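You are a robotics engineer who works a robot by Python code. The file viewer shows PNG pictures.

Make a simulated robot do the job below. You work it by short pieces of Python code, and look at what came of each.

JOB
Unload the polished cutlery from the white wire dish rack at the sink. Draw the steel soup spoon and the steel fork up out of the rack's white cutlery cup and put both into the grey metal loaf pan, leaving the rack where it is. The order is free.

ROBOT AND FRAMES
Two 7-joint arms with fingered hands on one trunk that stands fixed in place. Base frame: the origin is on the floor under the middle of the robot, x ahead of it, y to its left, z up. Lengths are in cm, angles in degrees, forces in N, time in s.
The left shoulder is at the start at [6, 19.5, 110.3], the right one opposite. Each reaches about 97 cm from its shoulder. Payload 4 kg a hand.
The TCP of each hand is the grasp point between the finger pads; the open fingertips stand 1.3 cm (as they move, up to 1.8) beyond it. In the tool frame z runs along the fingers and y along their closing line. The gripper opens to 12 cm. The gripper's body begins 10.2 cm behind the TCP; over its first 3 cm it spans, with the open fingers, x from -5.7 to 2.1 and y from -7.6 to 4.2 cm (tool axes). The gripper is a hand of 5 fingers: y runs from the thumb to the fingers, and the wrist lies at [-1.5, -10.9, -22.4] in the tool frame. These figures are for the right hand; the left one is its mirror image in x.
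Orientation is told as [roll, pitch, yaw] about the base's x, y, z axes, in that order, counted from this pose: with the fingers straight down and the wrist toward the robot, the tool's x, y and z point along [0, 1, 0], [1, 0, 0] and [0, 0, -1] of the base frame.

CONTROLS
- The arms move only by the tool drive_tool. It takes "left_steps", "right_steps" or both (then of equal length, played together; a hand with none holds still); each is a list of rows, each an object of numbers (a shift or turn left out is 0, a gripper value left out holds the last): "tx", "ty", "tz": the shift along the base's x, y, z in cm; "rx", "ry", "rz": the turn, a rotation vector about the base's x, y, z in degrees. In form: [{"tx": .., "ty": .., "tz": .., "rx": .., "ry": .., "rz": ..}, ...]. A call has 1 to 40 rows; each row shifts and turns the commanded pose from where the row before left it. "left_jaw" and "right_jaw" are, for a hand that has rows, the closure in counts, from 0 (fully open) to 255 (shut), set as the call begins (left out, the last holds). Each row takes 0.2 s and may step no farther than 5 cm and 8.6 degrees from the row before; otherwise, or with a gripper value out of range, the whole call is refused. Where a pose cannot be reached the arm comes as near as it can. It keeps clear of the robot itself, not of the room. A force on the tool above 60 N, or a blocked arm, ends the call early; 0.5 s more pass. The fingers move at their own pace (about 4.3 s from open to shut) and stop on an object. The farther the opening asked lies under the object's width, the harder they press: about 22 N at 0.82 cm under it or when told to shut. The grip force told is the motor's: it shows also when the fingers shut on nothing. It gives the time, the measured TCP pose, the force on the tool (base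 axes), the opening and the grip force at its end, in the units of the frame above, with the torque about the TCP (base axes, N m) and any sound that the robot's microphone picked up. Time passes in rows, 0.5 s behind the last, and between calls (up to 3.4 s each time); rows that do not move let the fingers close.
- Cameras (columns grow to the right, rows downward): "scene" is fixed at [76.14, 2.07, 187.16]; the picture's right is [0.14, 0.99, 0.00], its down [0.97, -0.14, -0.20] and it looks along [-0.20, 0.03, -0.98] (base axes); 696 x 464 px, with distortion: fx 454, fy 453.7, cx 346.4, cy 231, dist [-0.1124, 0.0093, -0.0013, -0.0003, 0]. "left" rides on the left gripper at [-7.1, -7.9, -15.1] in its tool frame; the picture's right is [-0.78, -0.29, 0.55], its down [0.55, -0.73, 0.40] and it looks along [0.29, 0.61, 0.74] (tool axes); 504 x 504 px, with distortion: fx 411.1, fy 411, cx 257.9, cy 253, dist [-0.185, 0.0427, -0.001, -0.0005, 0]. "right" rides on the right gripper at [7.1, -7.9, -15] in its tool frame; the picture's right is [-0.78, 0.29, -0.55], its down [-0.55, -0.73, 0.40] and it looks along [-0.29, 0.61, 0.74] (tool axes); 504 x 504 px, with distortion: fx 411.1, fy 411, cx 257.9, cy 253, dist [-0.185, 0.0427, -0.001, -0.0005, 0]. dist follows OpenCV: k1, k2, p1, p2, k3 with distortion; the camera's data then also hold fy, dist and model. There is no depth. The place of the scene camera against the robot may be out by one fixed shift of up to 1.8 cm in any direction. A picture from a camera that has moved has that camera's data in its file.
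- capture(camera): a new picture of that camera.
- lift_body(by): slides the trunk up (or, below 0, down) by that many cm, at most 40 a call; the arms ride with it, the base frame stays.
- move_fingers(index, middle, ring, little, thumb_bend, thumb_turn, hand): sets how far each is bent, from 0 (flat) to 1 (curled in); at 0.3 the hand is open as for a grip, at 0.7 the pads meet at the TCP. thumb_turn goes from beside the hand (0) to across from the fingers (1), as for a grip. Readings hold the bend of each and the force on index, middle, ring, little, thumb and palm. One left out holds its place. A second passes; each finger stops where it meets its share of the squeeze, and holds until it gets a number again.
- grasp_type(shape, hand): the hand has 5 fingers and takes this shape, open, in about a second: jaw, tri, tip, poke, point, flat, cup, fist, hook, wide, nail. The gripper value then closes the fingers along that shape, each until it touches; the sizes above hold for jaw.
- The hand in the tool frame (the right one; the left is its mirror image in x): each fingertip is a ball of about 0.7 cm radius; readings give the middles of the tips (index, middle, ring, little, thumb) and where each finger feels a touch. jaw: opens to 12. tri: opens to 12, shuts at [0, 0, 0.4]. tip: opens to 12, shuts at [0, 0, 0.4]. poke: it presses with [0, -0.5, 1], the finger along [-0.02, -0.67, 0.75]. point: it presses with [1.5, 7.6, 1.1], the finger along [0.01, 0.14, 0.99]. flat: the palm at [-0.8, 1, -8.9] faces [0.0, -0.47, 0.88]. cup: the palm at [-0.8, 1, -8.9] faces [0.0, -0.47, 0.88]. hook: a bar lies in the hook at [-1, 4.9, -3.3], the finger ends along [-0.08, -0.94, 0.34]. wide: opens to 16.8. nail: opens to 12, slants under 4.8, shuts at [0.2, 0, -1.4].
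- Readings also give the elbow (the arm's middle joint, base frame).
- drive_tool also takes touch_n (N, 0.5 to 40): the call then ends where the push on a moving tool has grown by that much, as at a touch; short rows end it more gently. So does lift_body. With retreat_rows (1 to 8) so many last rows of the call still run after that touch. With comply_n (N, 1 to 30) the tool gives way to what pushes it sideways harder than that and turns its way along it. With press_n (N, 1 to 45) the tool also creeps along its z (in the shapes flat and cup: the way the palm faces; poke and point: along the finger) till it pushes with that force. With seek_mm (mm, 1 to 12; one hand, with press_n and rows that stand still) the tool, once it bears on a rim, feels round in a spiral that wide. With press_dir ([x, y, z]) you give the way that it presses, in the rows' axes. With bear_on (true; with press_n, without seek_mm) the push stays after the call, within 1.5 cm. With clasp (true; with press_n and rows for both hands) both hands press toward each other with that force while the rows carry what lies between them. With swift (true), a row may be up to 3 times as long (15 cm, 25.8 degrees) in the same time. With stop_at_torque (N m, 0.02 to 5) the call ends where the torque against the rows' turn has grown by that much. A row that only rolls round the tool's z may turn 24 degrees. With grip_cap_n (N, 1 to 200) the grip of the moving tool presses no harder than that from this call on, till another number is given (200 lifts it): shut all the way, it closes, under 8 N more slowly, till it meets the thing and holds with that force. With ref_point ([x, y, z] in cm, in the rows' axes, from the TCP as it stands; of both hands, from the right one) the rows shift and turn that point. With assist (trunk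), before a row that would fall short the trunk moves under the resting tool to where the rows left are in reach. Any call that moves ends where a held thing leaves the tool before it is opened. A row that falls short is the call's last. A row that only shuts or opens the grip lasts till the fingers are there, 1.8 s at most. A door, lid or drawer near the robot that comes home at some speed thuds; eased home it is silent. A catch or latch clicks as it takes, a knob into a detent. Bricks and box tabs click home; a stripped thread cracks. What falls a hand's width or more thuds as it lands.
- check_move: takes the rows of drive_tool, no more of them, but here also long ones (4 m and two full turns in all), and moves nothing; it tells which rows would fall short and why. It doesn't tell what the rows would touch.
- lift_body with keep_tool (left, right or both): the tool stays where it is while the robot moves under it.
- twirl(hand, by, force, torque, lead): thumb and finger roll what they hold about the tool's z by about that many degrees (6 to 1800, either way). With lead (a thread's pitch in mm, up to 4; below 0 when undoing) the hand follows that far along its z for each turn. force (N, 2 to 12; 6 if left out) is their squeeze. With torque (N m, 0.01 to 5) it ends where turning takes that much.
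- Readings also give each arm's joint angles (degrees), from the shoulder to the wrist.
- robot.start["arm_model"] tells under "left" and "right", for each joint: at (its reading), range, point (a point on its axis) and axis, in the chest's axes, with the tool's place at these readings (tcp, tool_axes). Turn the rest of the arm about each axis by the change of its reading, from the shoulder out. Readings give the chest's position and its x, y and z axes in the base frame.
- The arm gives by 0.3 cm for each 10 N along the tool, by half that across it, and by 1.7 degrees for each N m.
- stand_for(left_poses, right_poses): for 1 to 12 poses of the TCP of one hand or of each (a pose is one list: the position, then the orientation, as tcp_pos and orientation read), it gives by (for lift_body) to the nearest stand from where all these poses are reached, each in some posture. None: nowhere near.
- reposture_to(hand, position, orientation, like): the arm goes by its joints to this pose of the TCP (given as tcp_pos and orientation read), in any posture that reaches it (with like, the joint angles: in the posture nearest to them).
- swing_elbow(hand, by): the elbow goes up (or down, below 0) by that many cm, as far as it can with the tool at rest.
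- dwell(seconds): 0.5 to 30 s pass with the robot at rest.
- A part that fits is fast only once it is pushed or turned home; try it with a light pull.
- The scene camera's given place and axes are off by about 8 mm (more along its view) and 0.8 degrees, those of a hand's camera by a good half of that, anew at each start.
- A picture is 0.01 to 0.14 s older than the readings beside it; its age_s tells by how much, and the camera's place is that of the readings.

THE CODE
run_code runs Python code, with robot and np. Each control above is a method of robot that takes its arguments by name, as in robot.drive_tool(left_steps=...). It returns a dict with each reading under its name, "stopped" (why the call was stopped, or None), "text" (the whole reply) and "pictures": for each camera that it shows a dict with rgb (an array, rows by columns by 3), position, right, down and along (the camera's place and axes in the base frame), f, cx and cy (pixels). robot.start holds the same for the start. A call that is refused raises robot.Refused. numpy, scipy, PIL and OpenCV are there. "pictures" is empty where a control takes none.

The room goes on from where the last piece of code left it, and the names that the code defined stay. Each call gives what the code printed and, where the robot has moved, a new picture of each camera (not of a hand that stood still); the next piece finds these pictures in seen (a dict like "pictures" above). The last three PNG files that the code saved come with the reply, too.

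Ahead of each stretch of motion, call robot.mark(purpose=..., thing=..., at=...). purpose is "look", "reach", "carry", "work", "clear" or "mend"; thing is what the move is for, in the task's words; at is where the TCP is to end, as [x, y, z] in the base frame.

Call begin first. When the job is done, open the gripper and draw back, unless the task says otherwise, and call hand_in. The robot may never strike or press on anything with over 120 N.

Request:
begin()

```text
The code runs in /workdir/runs/start0.
clock: 0.0
left_tcp_pos: [57.37, 34.85, 121.16]
left_orientation: [0.1, 0.1, -0.1]
left_ft_force: [0.1, -0.5, 0.7]
left_moment: [-0.02, 0.03, -0.03]
left_width: 11.95
left_gripper_force: 0.0
left_shape: jaw
left_bend: [0.3, 0.3, 0.3, 0.3, 0.3, 0.97]
left_finger forces: [0.1, 0.0, 0.0, 0.0, 0.1, 0.0]
left_fingertips: [[-0.48, 6.67, 0.53], [1.07, 6.71, 0.5], [2.8, 6.79, -0.01], [4.33, 6.9, -1.83], [-0.04, -6.72, 0.24]]
left_joint angles: [4.7, 0.8, 6.9, 96.2, -23.9, 47.3, 6.1]
left_elbow: [10.64, 31.36, 143.27]
right_tcp_pos: [55.35, -18.52, 124.96]
right_orientation: [0.0, 0.1, 0.0]
right_ft_force: [-0.6, 0.5, -0.4]
right_moment: [-0.01, 0.02, 0.01]
right_width: 11.98
right_gripper_force: 0.0
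right_shape: jaw
right_bend: [0.3, 0.3, 0.3, 0.3, 0.3, 0.97]
right_finger forces: [0.0, 0.0, 0.1, 0.0, 0.0, 0.0]
right_fingertips: [[0.59, 6.71, 0.51], [-1.16, 6.7, 0.53], [-2.74, 6.78, -0.01], [-4.29, 6.86, -1.84], [0.01, -6.75, 0.23]]
right_joint angles: [-17.8, -0.3, 6.9, 103.0, -38.1, 54.1, 34.5]
right_elbow: [9.44, -29.87, 143.98]
trunk travel left (down, up): [-52.5, 6.5]
chest position: [0.08, 0.07, 110.21]
chest axes: [[1.0, -0.0002, -0.0013], [0.0002, 1.0, -0.0003], [0.0013, 0.0003, 1.0]]
at 0 s; pictures: scene, right, left
```

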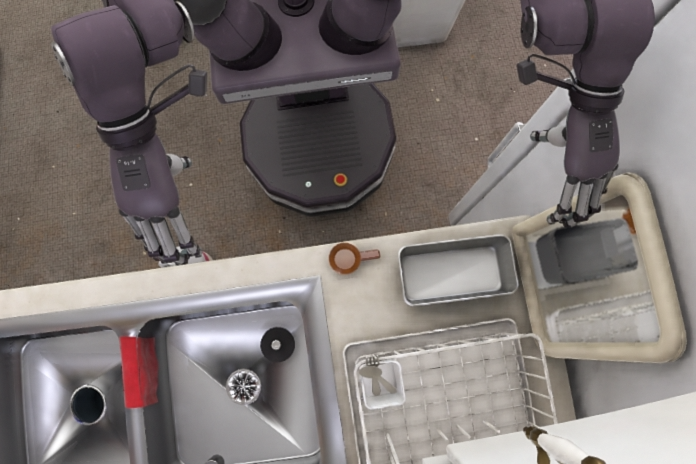

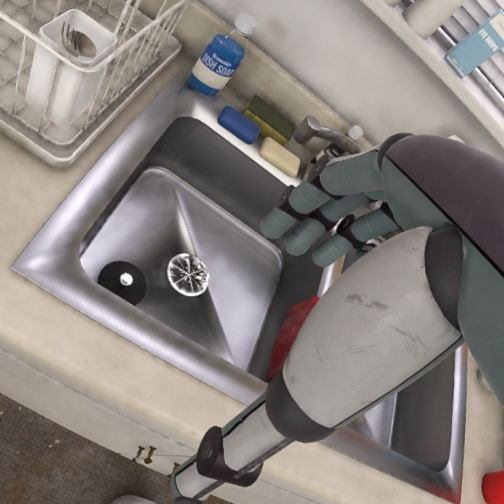

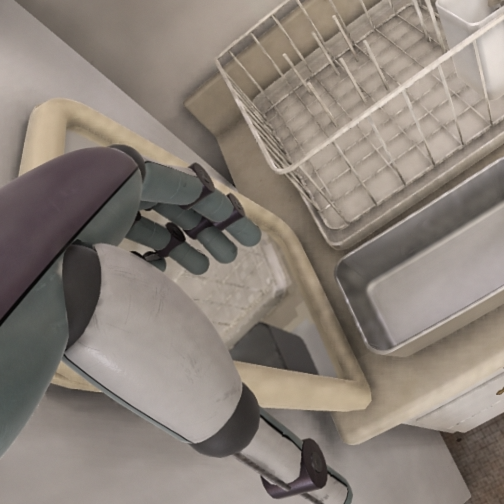

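```python
import cv2
from PIL import Image
P=robot.start['pictures']
for k,v in P.items():
    print(k,{a:(b if a!='rgb' else b.shape) for a,b in v.items()})
print(robot.start['arm_model'])
def crop(p,box,s,name):
    im=Image.fromarray(np.asarray(p['rgb'] if isinstance(p,dict) else p).astype(np.uint8)).crop(box)
    im=im.resize((int(im.width*s),int(im.height*s)),Image.BICUBIC); im.save(name)
crop(P['scene'],(335,330,435,430),10,'a.png')
crop(P['right'],(10,0,140,130),8,'b.png')
crop(P['scene'],(320,160,696,464),3,'c.png')
```

```text
scene {'position': array([ 76.14,   2.07, 187.16]), 'right': array([0.144 , 0.9896, 0.    ]), 'down': array([ 0.9688, -0.141 , -0.2039]), 'along': array([-0.2018,  0.0294, -0.979 ]), 'f': 454.0, 'cx': 346.4, 'cy': 231.0, 'fy': 453.7, 'dist': array([-0.1124,  0.0093, -0.0013, -0.0003,  0.    ]), 'model': 'radial', 'age_s': 0.134, 'rgb': (464, 696, 3)}
right {'position': array([ 47.56, -11.54, 139.97]), 'right': array([ 0.2904, -0.7847,  0.5477]), 'down': array([-0.7355, -0.5492, -0.3968]), 'along': array([ 0.6122, -0.2877, -0.7366]), 'f': 411.1, 'cx': 257.9, 'cy': 253.0, 'fy': 411.0, 'dist': array([-0.185 ,  0.0427, -0.001 , -0.0005,  0.    ]), 'model': 'radial', 'age_s': 0.12, 'rgb': (504, 504, 3)}
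left {'position': array([ 49.53,  27.77, 136.43]), 'right': array([-0.2912, -0.7857, -0.5458]), 'down': array([-0.7351,  0.5488, -0.3979]), 'along': array([ 0.6121,  0.2853, -0.7374]), 'f': 411.1, 'cx': 257.9, 'cy': 253.0, 'fy': 411.0, 'dist': array([-0.185 ,  0.0427, -0.001 , -0.0005,  0.    ]), 'model': 'radial', 'age_s': 0.116, 'rgb': (504, 504, 3)}
{'left': {'at': [4.71, 0.81, 6.93, 96.18, -23.91, 47.32, 6.08], 'range': [[-129.0, 129.0], [-84.0, 118.0], [-147.0, 147.0], [2.0, 147.0], [-164.0, 164.0], [-115.0, 115.0], [-172.0, 172.0]], 'point': [[5.87, 13.74, -15.57], [5.85, 19.43, 0.04], [5.99, 23.06, 9.97], [10.07, 31.38, 33.13], [21.75, 31.77, 35.52], [46.16, 36.35, 33.53], [50.38, 36.35, 27.95]], 'axis': [[-0.0013, 0.3426, 0.9395], [-0.0817, 0.9363, -0.3416], [-0.0129, -0.3437, -0.939], [0.0392, 0.9382, -0.3439], [-0.992, 0.078, 0.0998], [0.0846, 0.9944, 0.0641], [-0.6032, -0.0001, 0.7976]], 'slides': [False, False, False, False, False, False, False], 'tcp': [57.06, 34.85, 11.18], 'tool_axes': [[0.0002, 1.0, 0.0002], [1.0, -0.0002, 0.0017], [0.0017, 0.0002, -1.0]]}, 'right': {'at': [-17.83, -0.28, 6.92, 102.96, -38.14, 54.1, 34.51], 'range': [[-129.0, 129.0], [-84.0, 118.0], [-147.0, 147.0], [2.0, 147.0], [-164.0, 164.0], [-115.0, 115.0], [-172.0, 172.0]], 'point': [[5.87, -13.79, -15.58], [5.85, -19.5, 0.03], [5.79, -23.14, 9.95], [9.07, -30.16, 33.67], [19.84, -25.9, 36.5], [44.09, -20.21, 37.16], [48.31, -20.21, 31.57]], 'axis': [[0.0013, 0.3432, -0.9393], [-0.3066, 0.8942, 0.3263], [-0.0058, -0.3446, 0.9388], [-0.419, 0.8532, 0.3106], [0.8862, 0.4588, -0.0649], [-0.4518, 0.8242, -0.3413], [0.6031, 0.0002, -0.7977]], 'slides': [False, False, False, False, False, False, False], 'tcp': [54.99, -18.71, 14.81], 'tool_axes': [[0.0002, 1.0, 0.0004], [1.0, -0.0002, 0.0016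], [0.0016, 0.0004, -1.0]]}}
at 0 s; pictures: a.png, b.png, c.png
```

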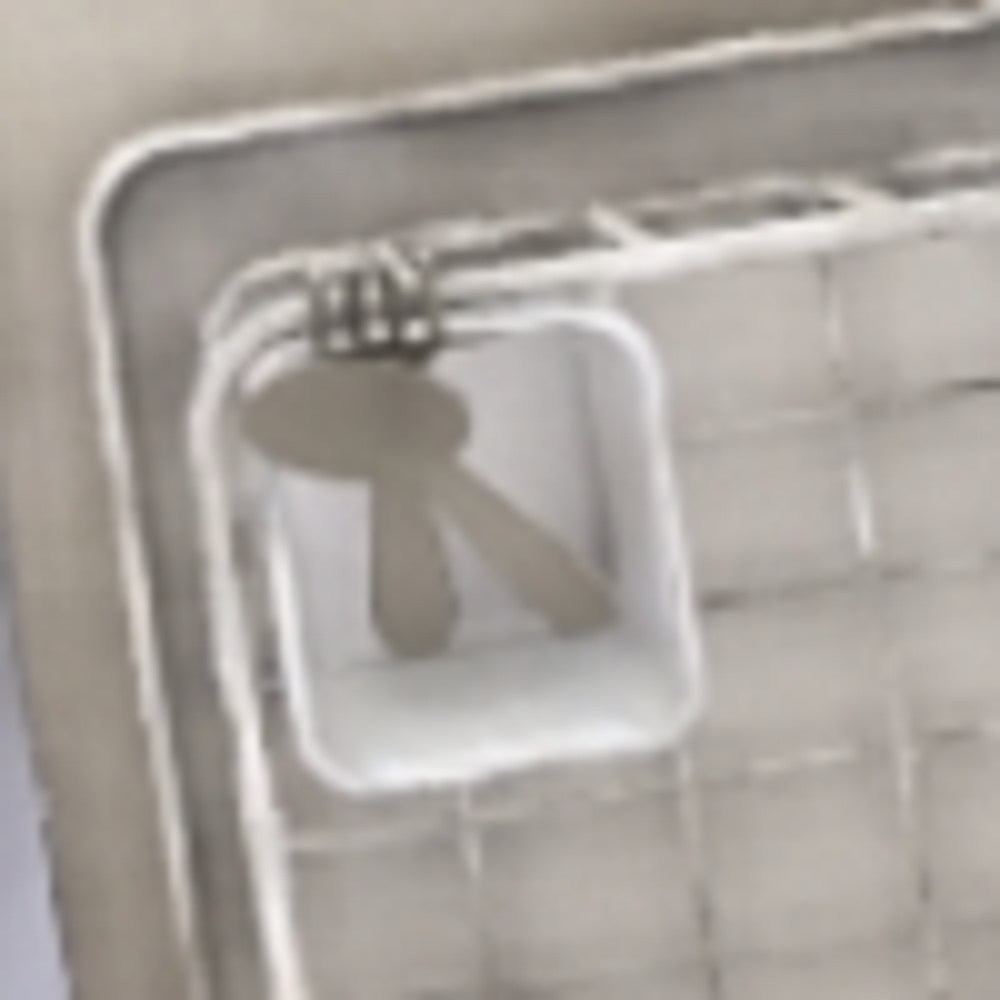

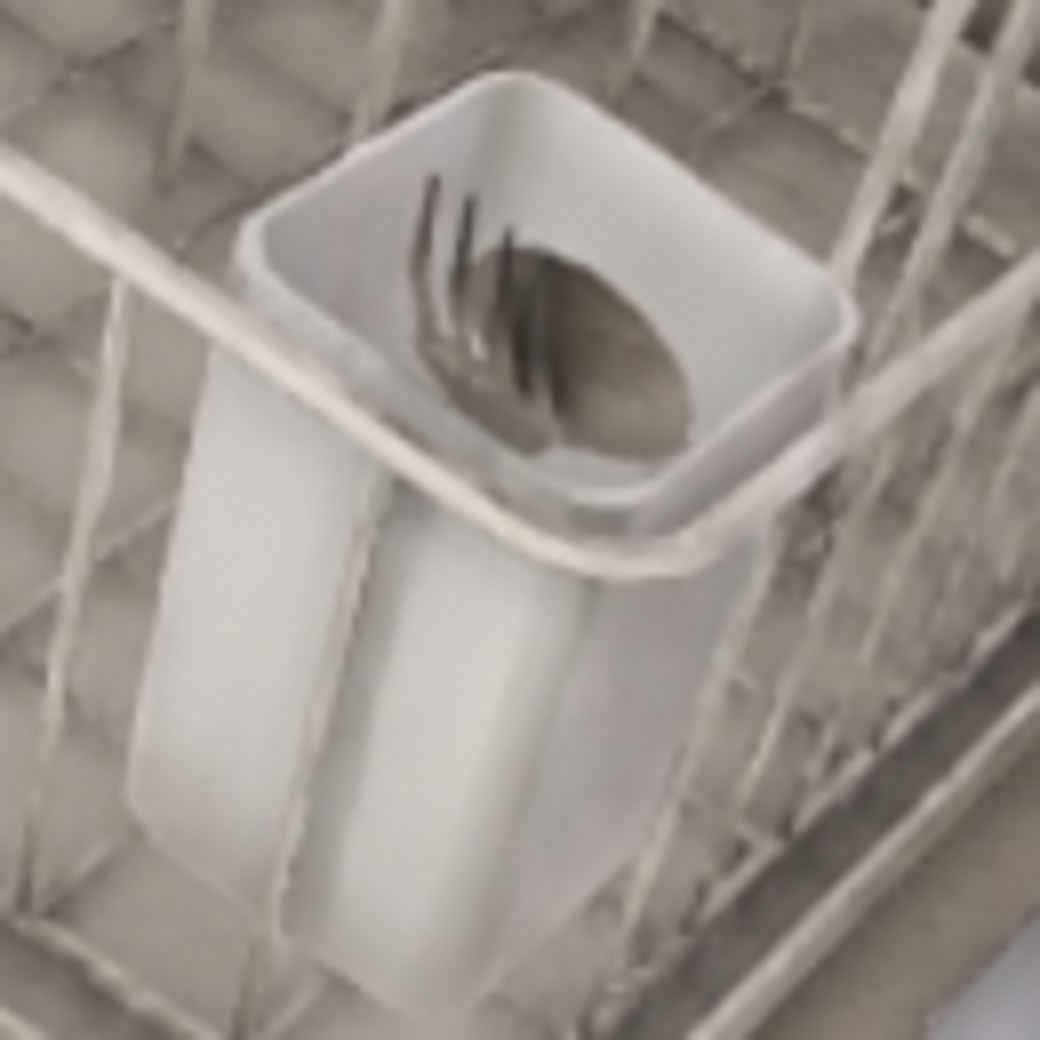

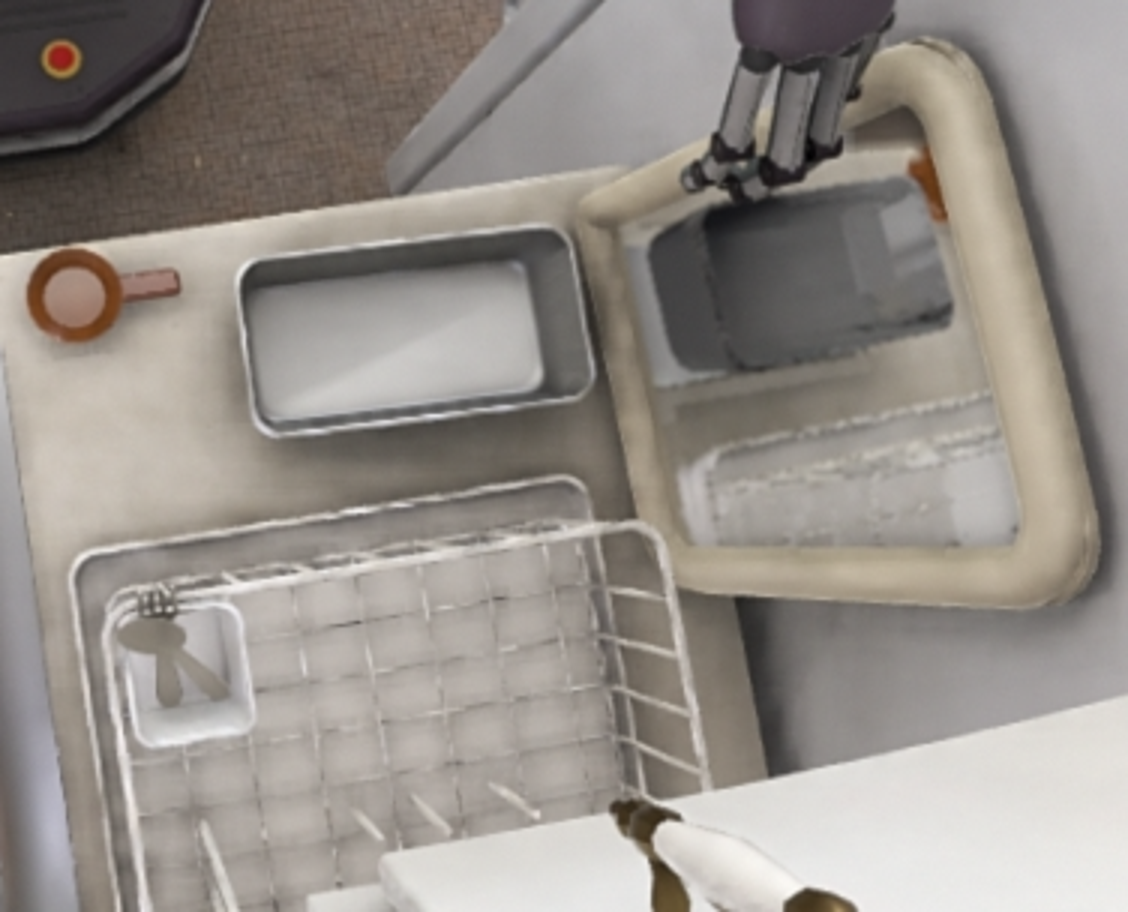

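```python
def K(p): return np.array([[p['f'],0,p['cx']],[0,p['fy'],p['cy']],[0,0,1.]])
def Rc(p): return np.array([p['right'],p['down'],p['along']]).T
def ray(p,uv):
    x=cv2.undistortPointsIter(np.array([[uv]],float),K(p),np.array(p['dist']),None,None,(3,50,1e-9))[0,0] if hasattr(cv2,'undistortPointsIter') else cv2.undistortPoints(np.array([[uv]],float),K(p),np.array(p['dist']))[0,0]
    d=Rc(p)@np.array([x[0],x[1],1]); return np.array(p['position'],float),d/np.linalg.norm(d)
def proj(p,X):
    X=np.atleast_2d(X).astype(float); Y=(X-p['position'])@Rc(p)
    return cv2.projectPoints(Y,np.zeros(3),np.zeros(3),K(p),np.array(p['dist']))[0][:,0]
def tri(*obs):
    A=np.zeros((3,3));b=np.zeros(3);rs=[]
    for p,uv in obs:
        o,d=ray(p,uv);M=np.eye(3)-np.outer(d,d);A+=M;b+=M@o;rs.append((o,M))
    X=np.linalg.solve(A,b); return X.round(2),[round(float(np.linalg.norm(M@(X-o))),2) for o,M in rs]
def onz(p,uv,z):
    o,d=ray(p,uv); return (o+d*(z-o[2])/d[2]).round(2)
def avg(cam,n=6):
    ps=[robot.capture(camera=cam)['pictures'][cam] for i in range(n)]
    p=dict(ps[-1]); p['rgb']=np.mean([q['rgb'].astype(float) for q in ps],0).round().astype(np.uint8); return p
S0=avg('scene');R0=avg('right');L0=avg('left')
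s=lambda x,y:(335+x/10-.5,330+y/10-.5)
r=lambda x,y:(10+x/8-.5,y/8-.5)
print('cup near-left',tri((S0,s(635,325)),(R0,r(248,235))))
print('cup far-left',tri((S0,s(685,725)),(R0,r(512,75))))
print('cup far-right',tri((S0,s(325,775)),(R0,r(852,320))))
print('cup near-right',tri((S0,s(258,375)),(R0,r(610,497))))
print('fork left tine tip',tri((S0,s(425,250)),(R0,r(435,175))))
print('spoon tip',tri((S0,s(350,360)),(R0,r(600,275))))
crop(L0,(300,130,504,400),4,'a.png')
crop(L0,(404,0,504,130),7,'b.png')
crop(S0,(385,220,535,350),7,'c.png')
```

```text
cup near-left (array([ 83.88,   9.76, 106.44]), [0.27, 0.27])
cup far-left (array([ 90.64,   9.74, 106.19]), [0.07, 0.07])
cup far-right (array([ 90.59,   3.35, 106.16]), [0.22, 0.22])
cup near-right (array([ 83.69,   3.23, 106.56]), [0.19, 0.19])
fork left tine tip (array([ 81.71,   6.12, 111.14]), [0.23, 0.23])
spoon tip (array([ 83.45,   4.54, 109.86]), [0.4, 0.4])
at 0 s; pictures: a.png, b.png, c.png
```

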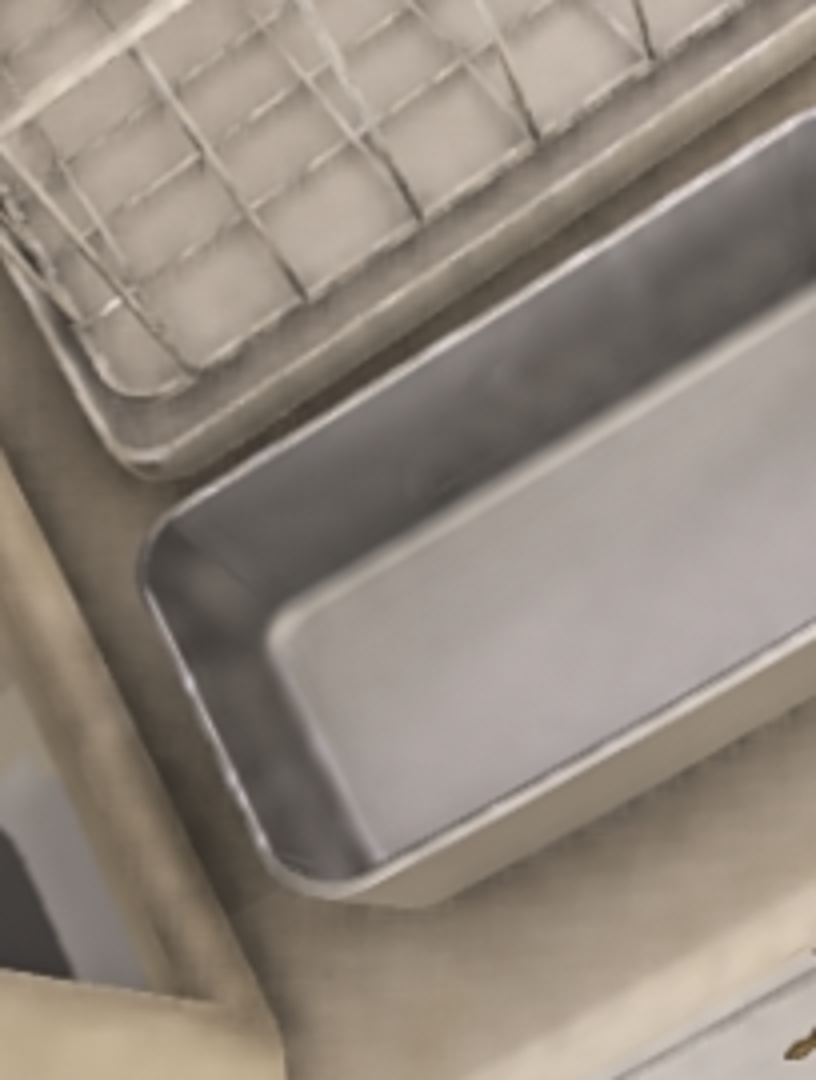

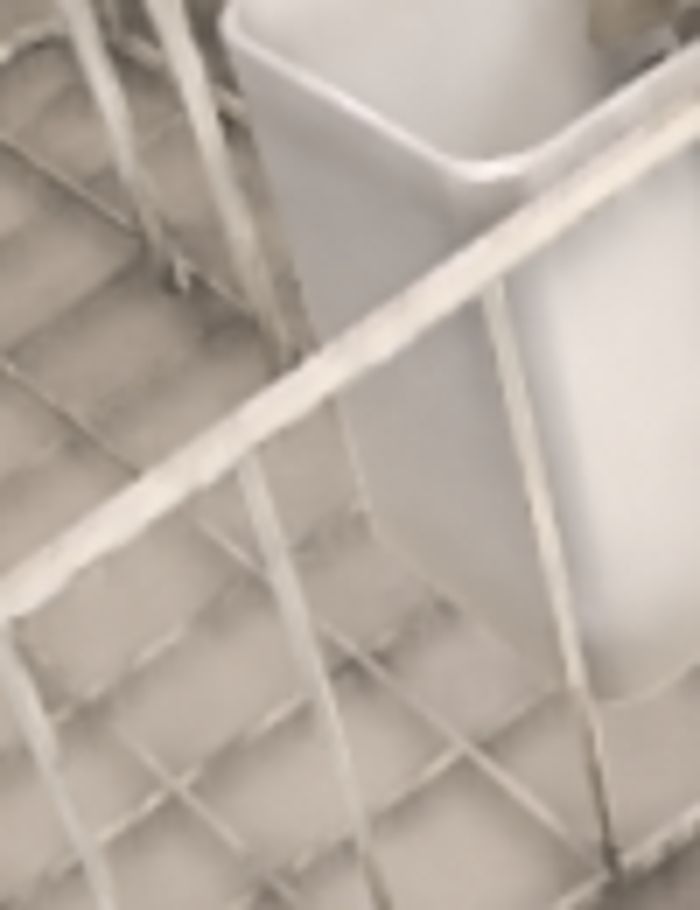

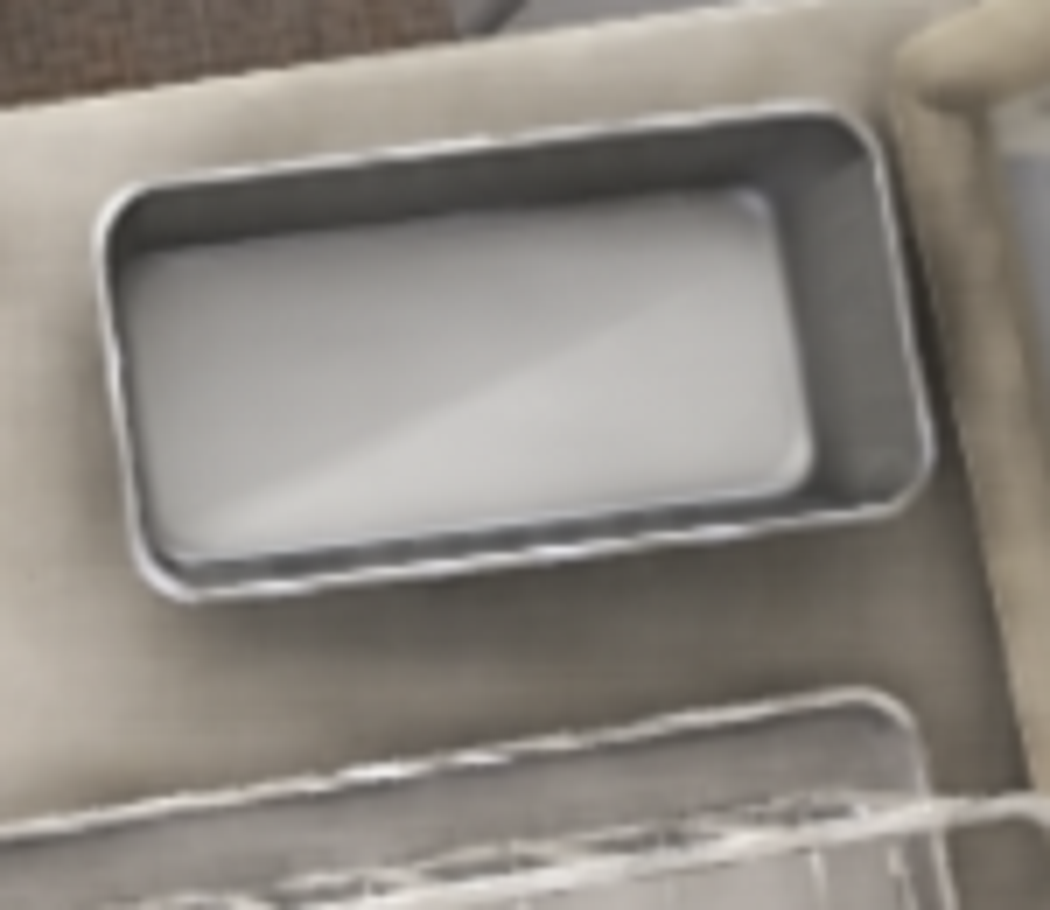

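```python
la=lambda x,y:(300+x/4-.5,130+y/4-.5)
lb=lambda x,y:(404+x/7-.5,y/7-.5)
sc=lambda x,y:(385+x/7-.5,220+y/7-.5)
print('cup NL',tri((L0,lb(482,170)),(R0,r(248,235))),tri((L0,lb(482,170)),(S0,s(635,325))))
print('cup FL',tri((L0,lb(230,22)),(R0,r(512,75))),tri((L0,lb(230,22)),(S0,s(685,725))))
print('cup NL bottom',tri((L0,lb(600,705)),(R0,r(133,805))))
print('pan rim far-left',tri((L0,la(148,550)),(S0,sc(918,497))))
print('pan rim near-left',tri((L0,la(305,885)),(S0,sc(858,120))))
print('pan bottom far-left',tri((L0,la(272,625)),(S0,sc(803,483))))
print('tray corner',tri((L0,la(150,460)),(S0,sc(893,703))))
for z in (97,):
  for uv in [(110,200),(160,585),(918,497),(858,120)]: print(onz(S0,sc(*uv),z))
for z in (91,):
  for uv in [(128,262),(170,560),(803,483),(762,195)]: print(onz(S0,sc(*uv),z))
print('handle ends',onz(S0,s(415,655),93),onz(S0,s(595,630),93))
print('scoop',onz(S0,(345,258),94),onz(S0,(379,254),94))
print('counter edge',onz(S0,(320,245),91),onz(S0,(520,216),91))
for z in (130,140,150):
  print('shelf',z,onz(S0,(447,446),z),onz(S0,(690,393),z))
crop(R0,(0,0,504,504),2,'a.png')
crop(S0,(0,0,696,464),2,'b.png')
crop(R0,(45,10,115,80),14,'c.png')
```

```text
cup NL (array([ 82.55,   8.82, 107.29]), [0.35, 0.35]) (array([ 83.21,   9.27, 106.8 ]), [0.85, 0.85])
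cup FL (array([ 88.76,   8.83, 107.29]), [0.32, 0.32]) (array([ 90.08,   9.04, 106.4 ]), [0.88, 0.88])
cup NL bottom (array([82.67,  8.75, 95.64]), [0.34, 0.34])
pan rim far-left (array([74.32, 35.66, 97.19]), [0.93, 0.93])
pan rim near-left (array([63.33, 35.91, 98.03]), [0.94, 0.94])
pan bottom far-left (array([73.18, 34.37, 91.58]), [0.95, 0.95])
tray corner (array([80.04, 35.2 , 92.69]), [1.12, 1.12])
[62.6  15.01 97.  ]
[73.68 14.59 97.  ]
[74.58 36.7  97.  ]
[63.49 37.25 97.  ]
[63.68 16.1  91.  ]
[72.82 15.85 91.  ]
[73.49 35.51 91.  ]
[64.53 36.05 91.  ]
handle ends [90.79  5.93 93.  ] [90.85  9.57 93.  ]
scoop [62.55  3.76 94.  ] [62.74 10.86 94.  ]
counter edge [58.55 -1.1  91.  ] [58.52 43.53 91.  ]
shelf 130 [ 92.38  11.99 130.  ] [ 92.29  45.09 130.  ]
shelf 140 [ 89.54  10.25 140.  ] [ 89.47  37.57 140.  ]
shelf 150 [ 86.7    8.52 150.  ] [ 86.64  30.04 150.  ]
at 0 s; pictures: a.png, b.png, c.png
```

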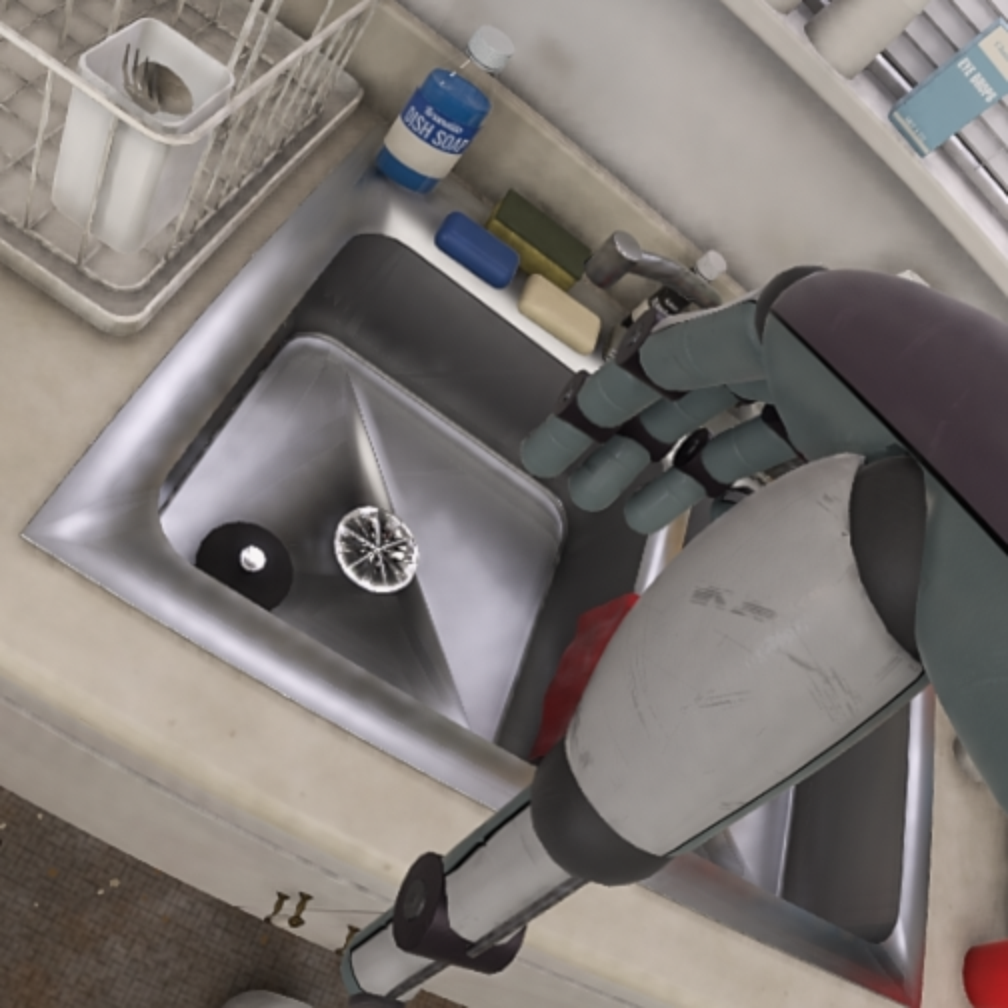

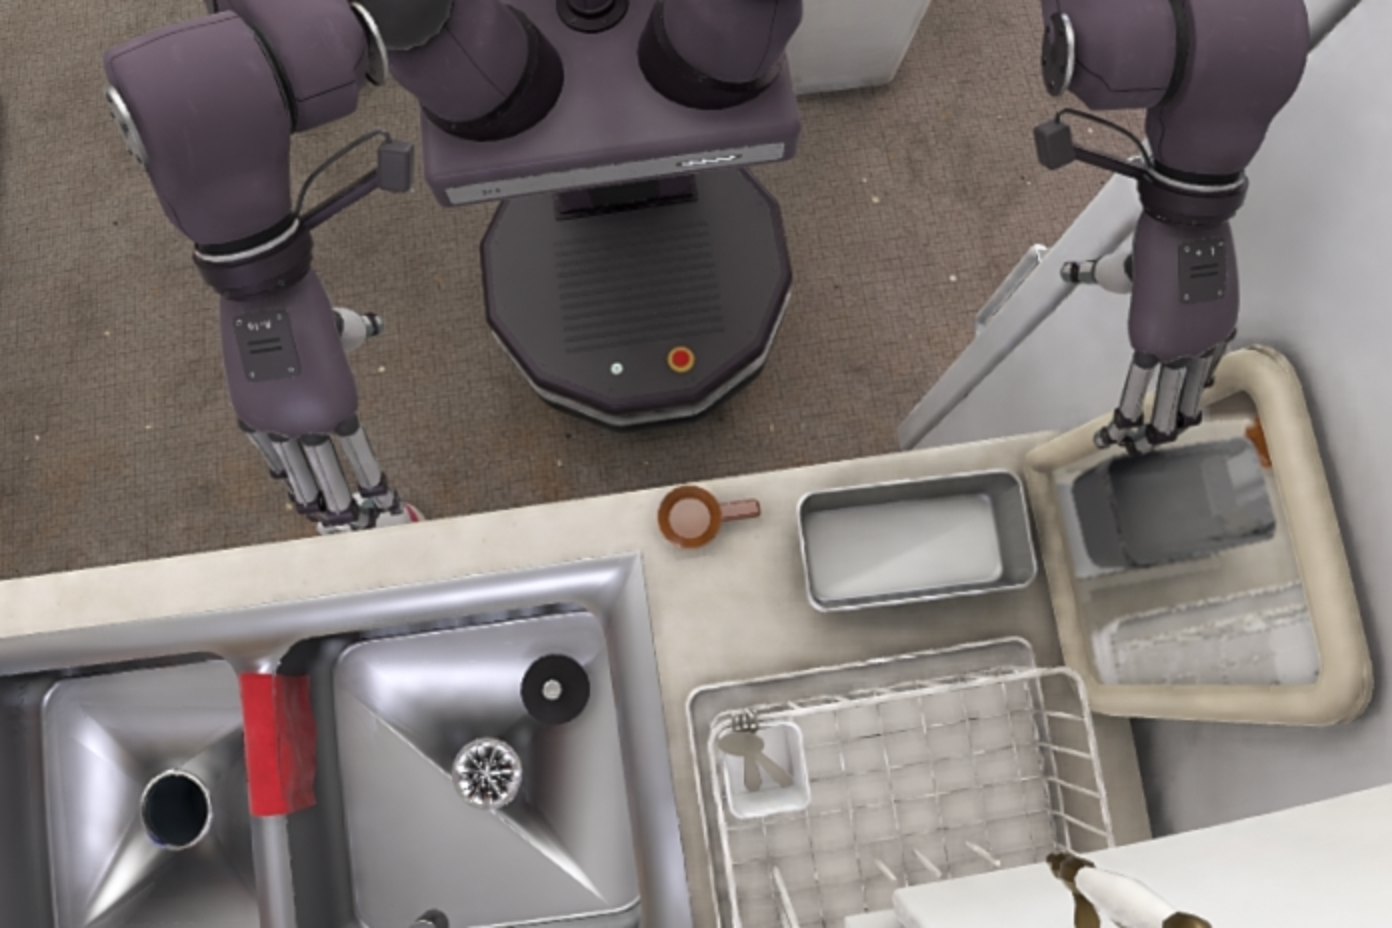

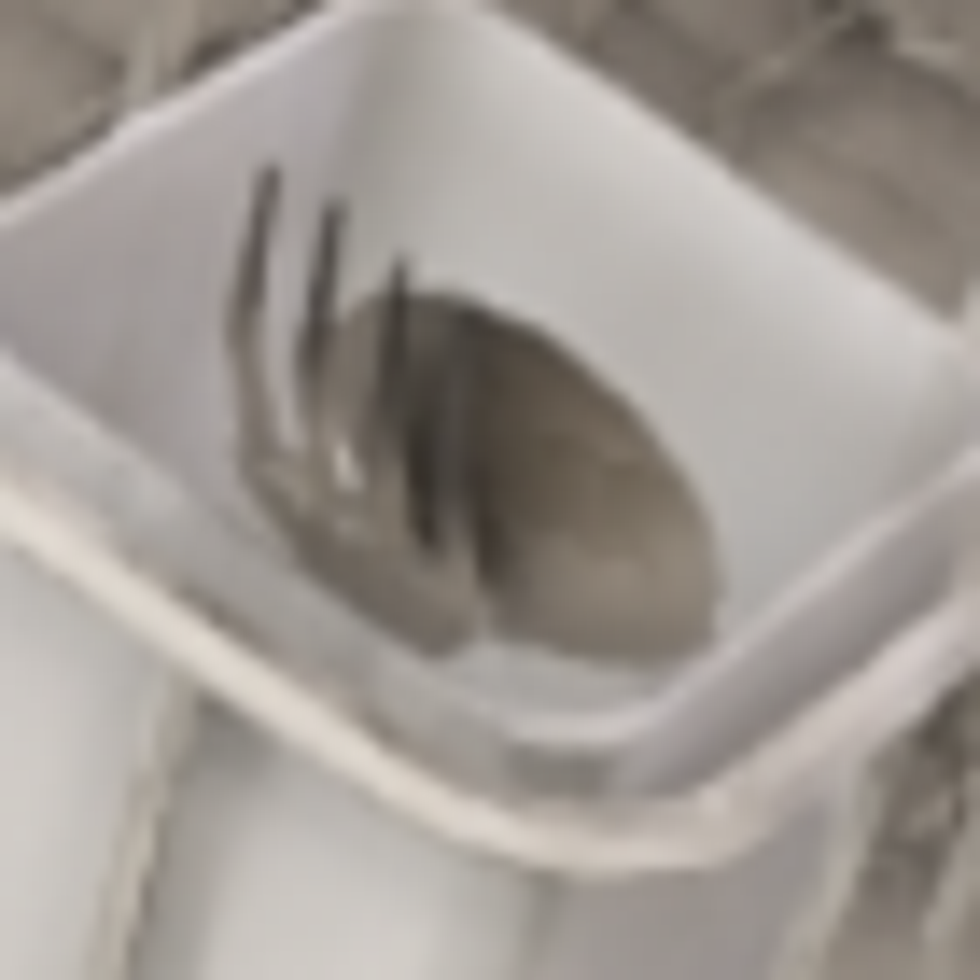

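```python
from scipy.spatial.transform import Rotation as Rot, Slerp
from scipy.interpolate import PchipInterpolator
RB=np.array([[0,1,0],[1,0,0],[0,0,-1.]]).T
def Rm(o): return Rot.from_euler('xyz',o,degrees=True).as_matrix()@RB
def eul(R): return Rot.from_matrix(R@RB.T).as_euler('xyz',degrees=True)
cmd={'p':np.array(robot.start['left_tcp_pos'],float),'o':np.array(robot.start['left_orientation'],float)}
def plan(wps,v=3.0,w=6.0,start=None,ease=True):
    st=start or (cmd['p'],cmd['o'])
    Ps=np.array([st[0]]+[a for a,b in wps],float); Os=np.array([st[1]]+[b for a,b in wps],float)
    d=[max(np.linalg.norm(Ps[i+1]-Ps[i])/v,np.degrees(Rot.from_matrix(Rm(Os[i+1])@Rm(Os[i]).T).magnitude())/w,1e-3) for i in range(len(wps))]
    t=np.r_[0,np.cumsum(d)]; n=max(1,int(np.ceil(t[-1]*(1.25 if ease else 1))))
    u=np.linspace(0,1,n+1)
    if ease: u=0.5*u+0.5*(3*u**2-2*u**3)
    f=PchipInterpolator(t,np.c_[Ps,Os]); Q=f(u*t[-1]); rows=[]
    for a,b in zip(Q[:-1],Q[1:]):
        rv=Rot.from_matrix(Rm(b[3:])@Rm(a[3:]).T).as_rotvec(degrees=True); dp=b[:3]-a[:3]
        rows.append(dict(zip(['tx','ty','tz','rx','ry','rz'],[float(x) for x in np.r_[dp,rv]])))
    return rows
last=None
def show(r):
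    print('\n'.join(l for l in r['text'].split('\n') if not l.startswith('right_') and not l.startswith('chest axes'))); print('stopped',r['stopped'])
def go(wps,v=3.0,w=6.0,hold=0,ease=True,**kw):
    global last
    rows=plan(wps,v,w,ease=ease)+[{'tx':0.0}]*hold
    r=robot.drive_tool(left_steps=rows,**kw); last=r
    if r['stopped']: cmd['p']=np.array(r['left_tcp_pos'],float); cmd['o']=np.array(r['left_orientation'],float)
    else: cmd['p']=np.array(wps[-1][0],float); cmd['o']=np.array(wps[-1][1],float)
    show(r); return r
Rt0=Rm(robot.start['left_orientation']); camT=Rt0.T@(L0['position']-cmd['p']); camR=Rt0.T@Rc(L0)
def vcam(p,o):
    R=Rm(o); q=dict(L0); q['position']=np.array(p)+R@camT; q['right'],q['down'],q['along']=(R@camR).T; return q
for p,o in [((69,20,121),(-5,-8,0)),((79,7,117),(-10,-15,0))]:
    print(proj(vcam(p,o),[[81.5,5,111],[89,9,107],[83,3,107]]).round())
rows=plan([((69,20,121),(-5,-8,0)),((79,7,117),(-10,-15,0)),((81.5,5,110),(-10,-15,0)),((74,5,126),(-10,-15,0)),((68,16,112),(25,10,0)),((68,18,96),(35,10,0))],v=6,w=12)
print(len(rows)); print(robot.check_move(left_steps=rows)['text'])
```

```text
[[455. 172.]
 [384. 180.]
 [473. 182.]]
[[337. 353.]
 [278. 328.]
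 [377. 353.]]
21
every row is in reach
left fingertips at the last pose, as now bent (base frame): [[74.4, 17.8, 94.3], [74.5, 19.2, 95.3], [74.9, 20.3, 96.6], [75.4, 20.5, 98.9], [61.3, 18.1, 97.2]]
at 0 s; pictures: scene
```

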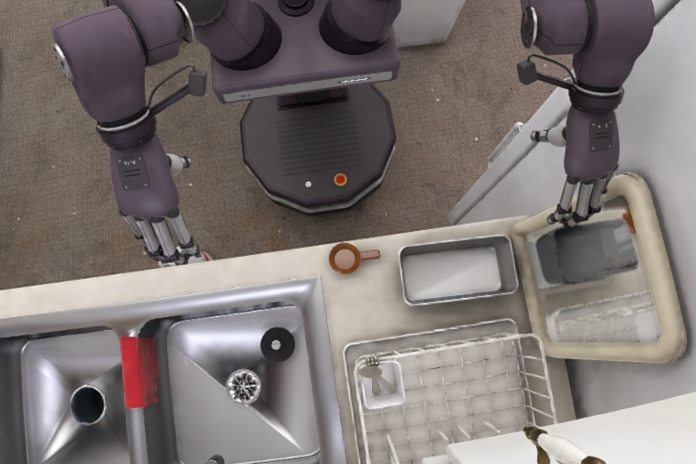

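```python
robot.mark(purpose='reach',thing='steel fork',at=[81.3,4.8,110.2])
r_=robot.grasp_type(shape='tri',hand='left'); show(r_)
r1=go([((72,17,119.5),(-5,-10,0))],left_jaw=185,hold=0)
L1=avg('left');S1=avg('scene',3);R1=avg('right',3)
c=proj(L1,[83,5,108])[0].round().astype(int);print(c)
crop(L1,(c[0]-70,c[1]-70,c[0]+70,c[1]+70),7,'a.png')
```

```text
clock: 0.9
left_tcp_pos: [57.38, 34.88, 121.19]
left_orientation: [0.1, 0.1, -0.1]
left_ft_force: [0.0, -0.5, 0.5]
left_moment: [-0.01, 0.0, -0.01]
left_width: 11.99
left_gripper_force: 0.1
left_shape: tri
left_bend: [0.3, 0.3, 0.92, 0.93, 0.3, 0.97]
left_finger forces: [0.0, 0.0, 0.0, 0.0, 0.0, 0.0]
left_fingertips: [[-0.86, 6.71, 0.49], [0.92, 6.69, 0.47], [2.37, -1.09, -5.92], [3.78, -1.16, -6.88], [0.1, -6.79, 0.08]]
left_joint angles: [4.7, 0.9, 6.9, 96.0, -23.9, 47.4, 6.0]
left_elbow: [10.64, 31.36, 143.27]
trunk travel left (down, up): [-52.5, 6.5]
chest position: [0.07, 0.07, 110.21]
stopped None
clock: 3.5
left_tcp_pos: [72.04, 17.03, 119.64]
left_orientation: [-4.9, -9.9, -0.1]
left_ft_force: [0.1, 0.4, 0.0]
left_moment: [-0.02, 0.02, 0.0]
left_width: 3.17
left_gripper_force: 0.1
left_shape: tri
left_bend: [0.59, 0.59, 0.95, 0.96, 0.6, 1.0]
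left_finger forces: [0.0, 0.1, 0.0, 0.0, 0.0, 0.0]
left_fingertips: [[-0.88, 2.28, 0.54], [0.86, 2.4, 0.4], [2.36, -1.04, -6.59], [3.74, -0.99, -7.28], [-0.05, -2.38, 0.43]]
left_joint angles: [-9.3, 20.1, 7.8, 89.2, -45.5, 34.3, 38.2]
left_elbow: [21.21, 27.67, 141.51]
left joints allow a turn about the tool's z of: [90.0, -100.0]
trunk travel left (down, up): [-52.5, 6.5]
chest position: [0.12, 0.04, 110.21]
stopped None
[439 218]
at 4 s; pictures: scene, left, a.png
```

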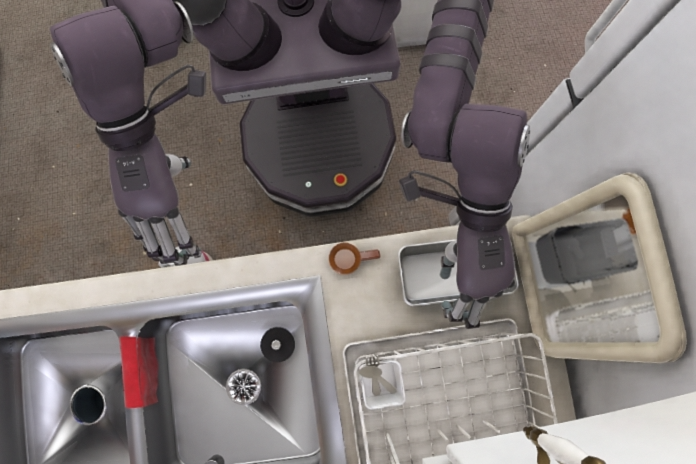

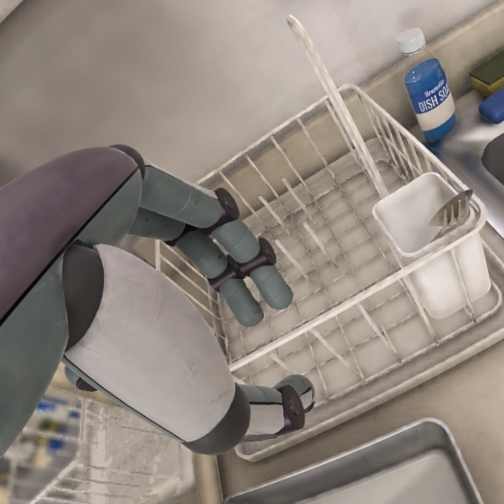

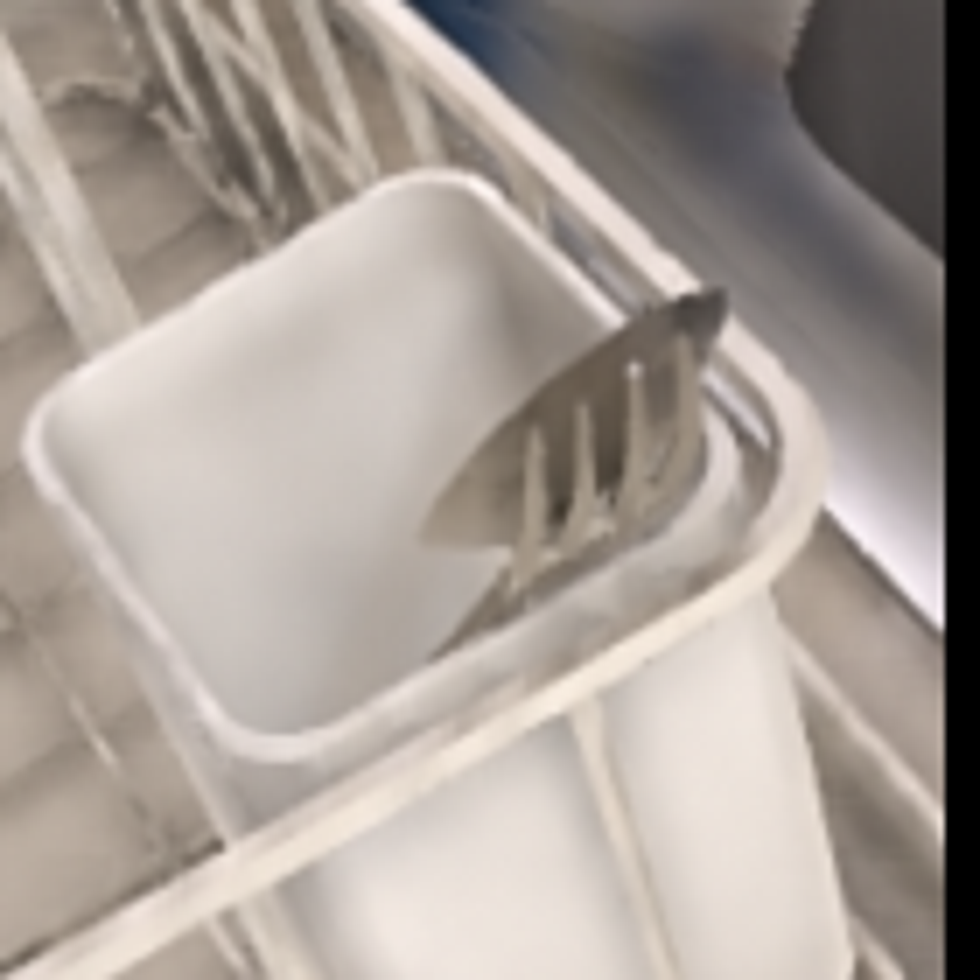

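```python
l1=lambda x,y:(369+x/7-.5,148+y/7-.5)
rc=lambda x,y:(45+x/14-.5,10+y/14-.5)
for a,b in [((533,425),(271,162)),((583,400),(337,197)),((634,363),(402,255))]:
    print('tine',tri((L1,l1(*a)),(R0,rc(*b))))
print('NL',tri((L1,l1(270,748)),(R0,r(248,235))),tri((L1,l1(270,748)),(L0,lb(482,170))))
print('FL',tri((L1,l1(36,440)),(R0,r(512,75))),tri((L1,l1(36,440)),(L0,lb(230,22))))
print('FR',tri((L1,l1(450,177)),(R0,r(852,320))))
print('NR',tri((L1,l1(722,455)),(R0,r(610,497))))
def tips(r):
    return np.array(r['left_tcp_pos'])+np.array(r['left_fingertips'])@Rm(r['left_orientation']).T
def over(p,pts,box,s,name,col=(255,0,0)):
    im=Image.fromarray(p['rgb']).crop(box); im=np.array(im.resize((int(im.width*s),int(im.height*s)),Image.BICUBIC))
    for X,rad in pts:
        uv=proj(p,X)[0]; d=(np.array(X)-p['position'])@p['along']
        cv2.circle(im,(int((uv[0]+.5-box[0])*s),int((uv[1]+.5-box[1])*s)),max(2,int(rad*p['f']/d*s)),col,1,cv2.LINE_AA)
    Image.fromarray(im).save(name)
rr=robot.capture(camera='left');T1=tips(rr);print(T1)
over(L1,[(t,.7) for t in T1],(200,260,340,440),6,'a.png')
over(S1,[(t,.7) for t in T1],(420,240,510,340),10,'b.png')
crop(L1,(415,175,490,250),14,'c.png')
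```

```text
tine (array([ 80.14,   5.2 , 112.31]), [0.2, 0.2])
tine (array([ 80.1 ,   4.67, 112.36]), [0.26, 0.26])
tine (array([ 80.15,   4.08, 112.3 ]), [0.2, 0.2])
NL (array([ 81.93,   8.53, 107.98]), [0.28, 0.28]) (array([ 82.73,   8.52, 106.6 ]), [0.06, 0.06])
FL (array([ 88.29,   8.68, 107.69]), [0.3, 0.3]) (array([ 88.77,   8.7 , 106.85]), [0.02, 0.02])
FR (array([ 88.48,   2.51, 107.57]), [0.25, 0.25])
NR (array([ 82.29,   2.57, 107.68]), [0.19, 0.19])
Traceback (most recent call last):
  File "code6", line 18, in <module>
    rr=robot.capture(camera='left');T1=tips(rr);print(T1)
                                       ~~~~^^^^
  File "code6", line 11, in tips
    return np.array(r['left_tcp_pos'])+np.array(r['left_fingertips'])@Rm(r['left_orientation']).T
                    ~^^^^^^^^^^^^^^^^
KeyError: 'left_tcp_pos'
at 4 s; pictures: none, as the robot has not moved
```

```python
T1=tips(r1);print(T1)
over(L1,[(t,.7) for t in T1],(200,260,340,440),6,'a.png')
over(S1,[(t,.7) for t in T1]+[(L1['position'],1),],(395,170,510,340),7,'b.png')
crop(L1,(415,175,490,250),14,'c.png')
```

```text
[[ 74.36401397  16.10303342 119.57603107]
 [ 74.48684449  17.84842088 119.58766152]
 [ 69.92636209  19.94796586 125.73075611]
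 [ 69.88018893  21.38194282 126.3004737 ]
 [ 69.76821725  16.94741834 118.8129671 ]]
at 4 s; pictures: a.png, b.png, c.png
```

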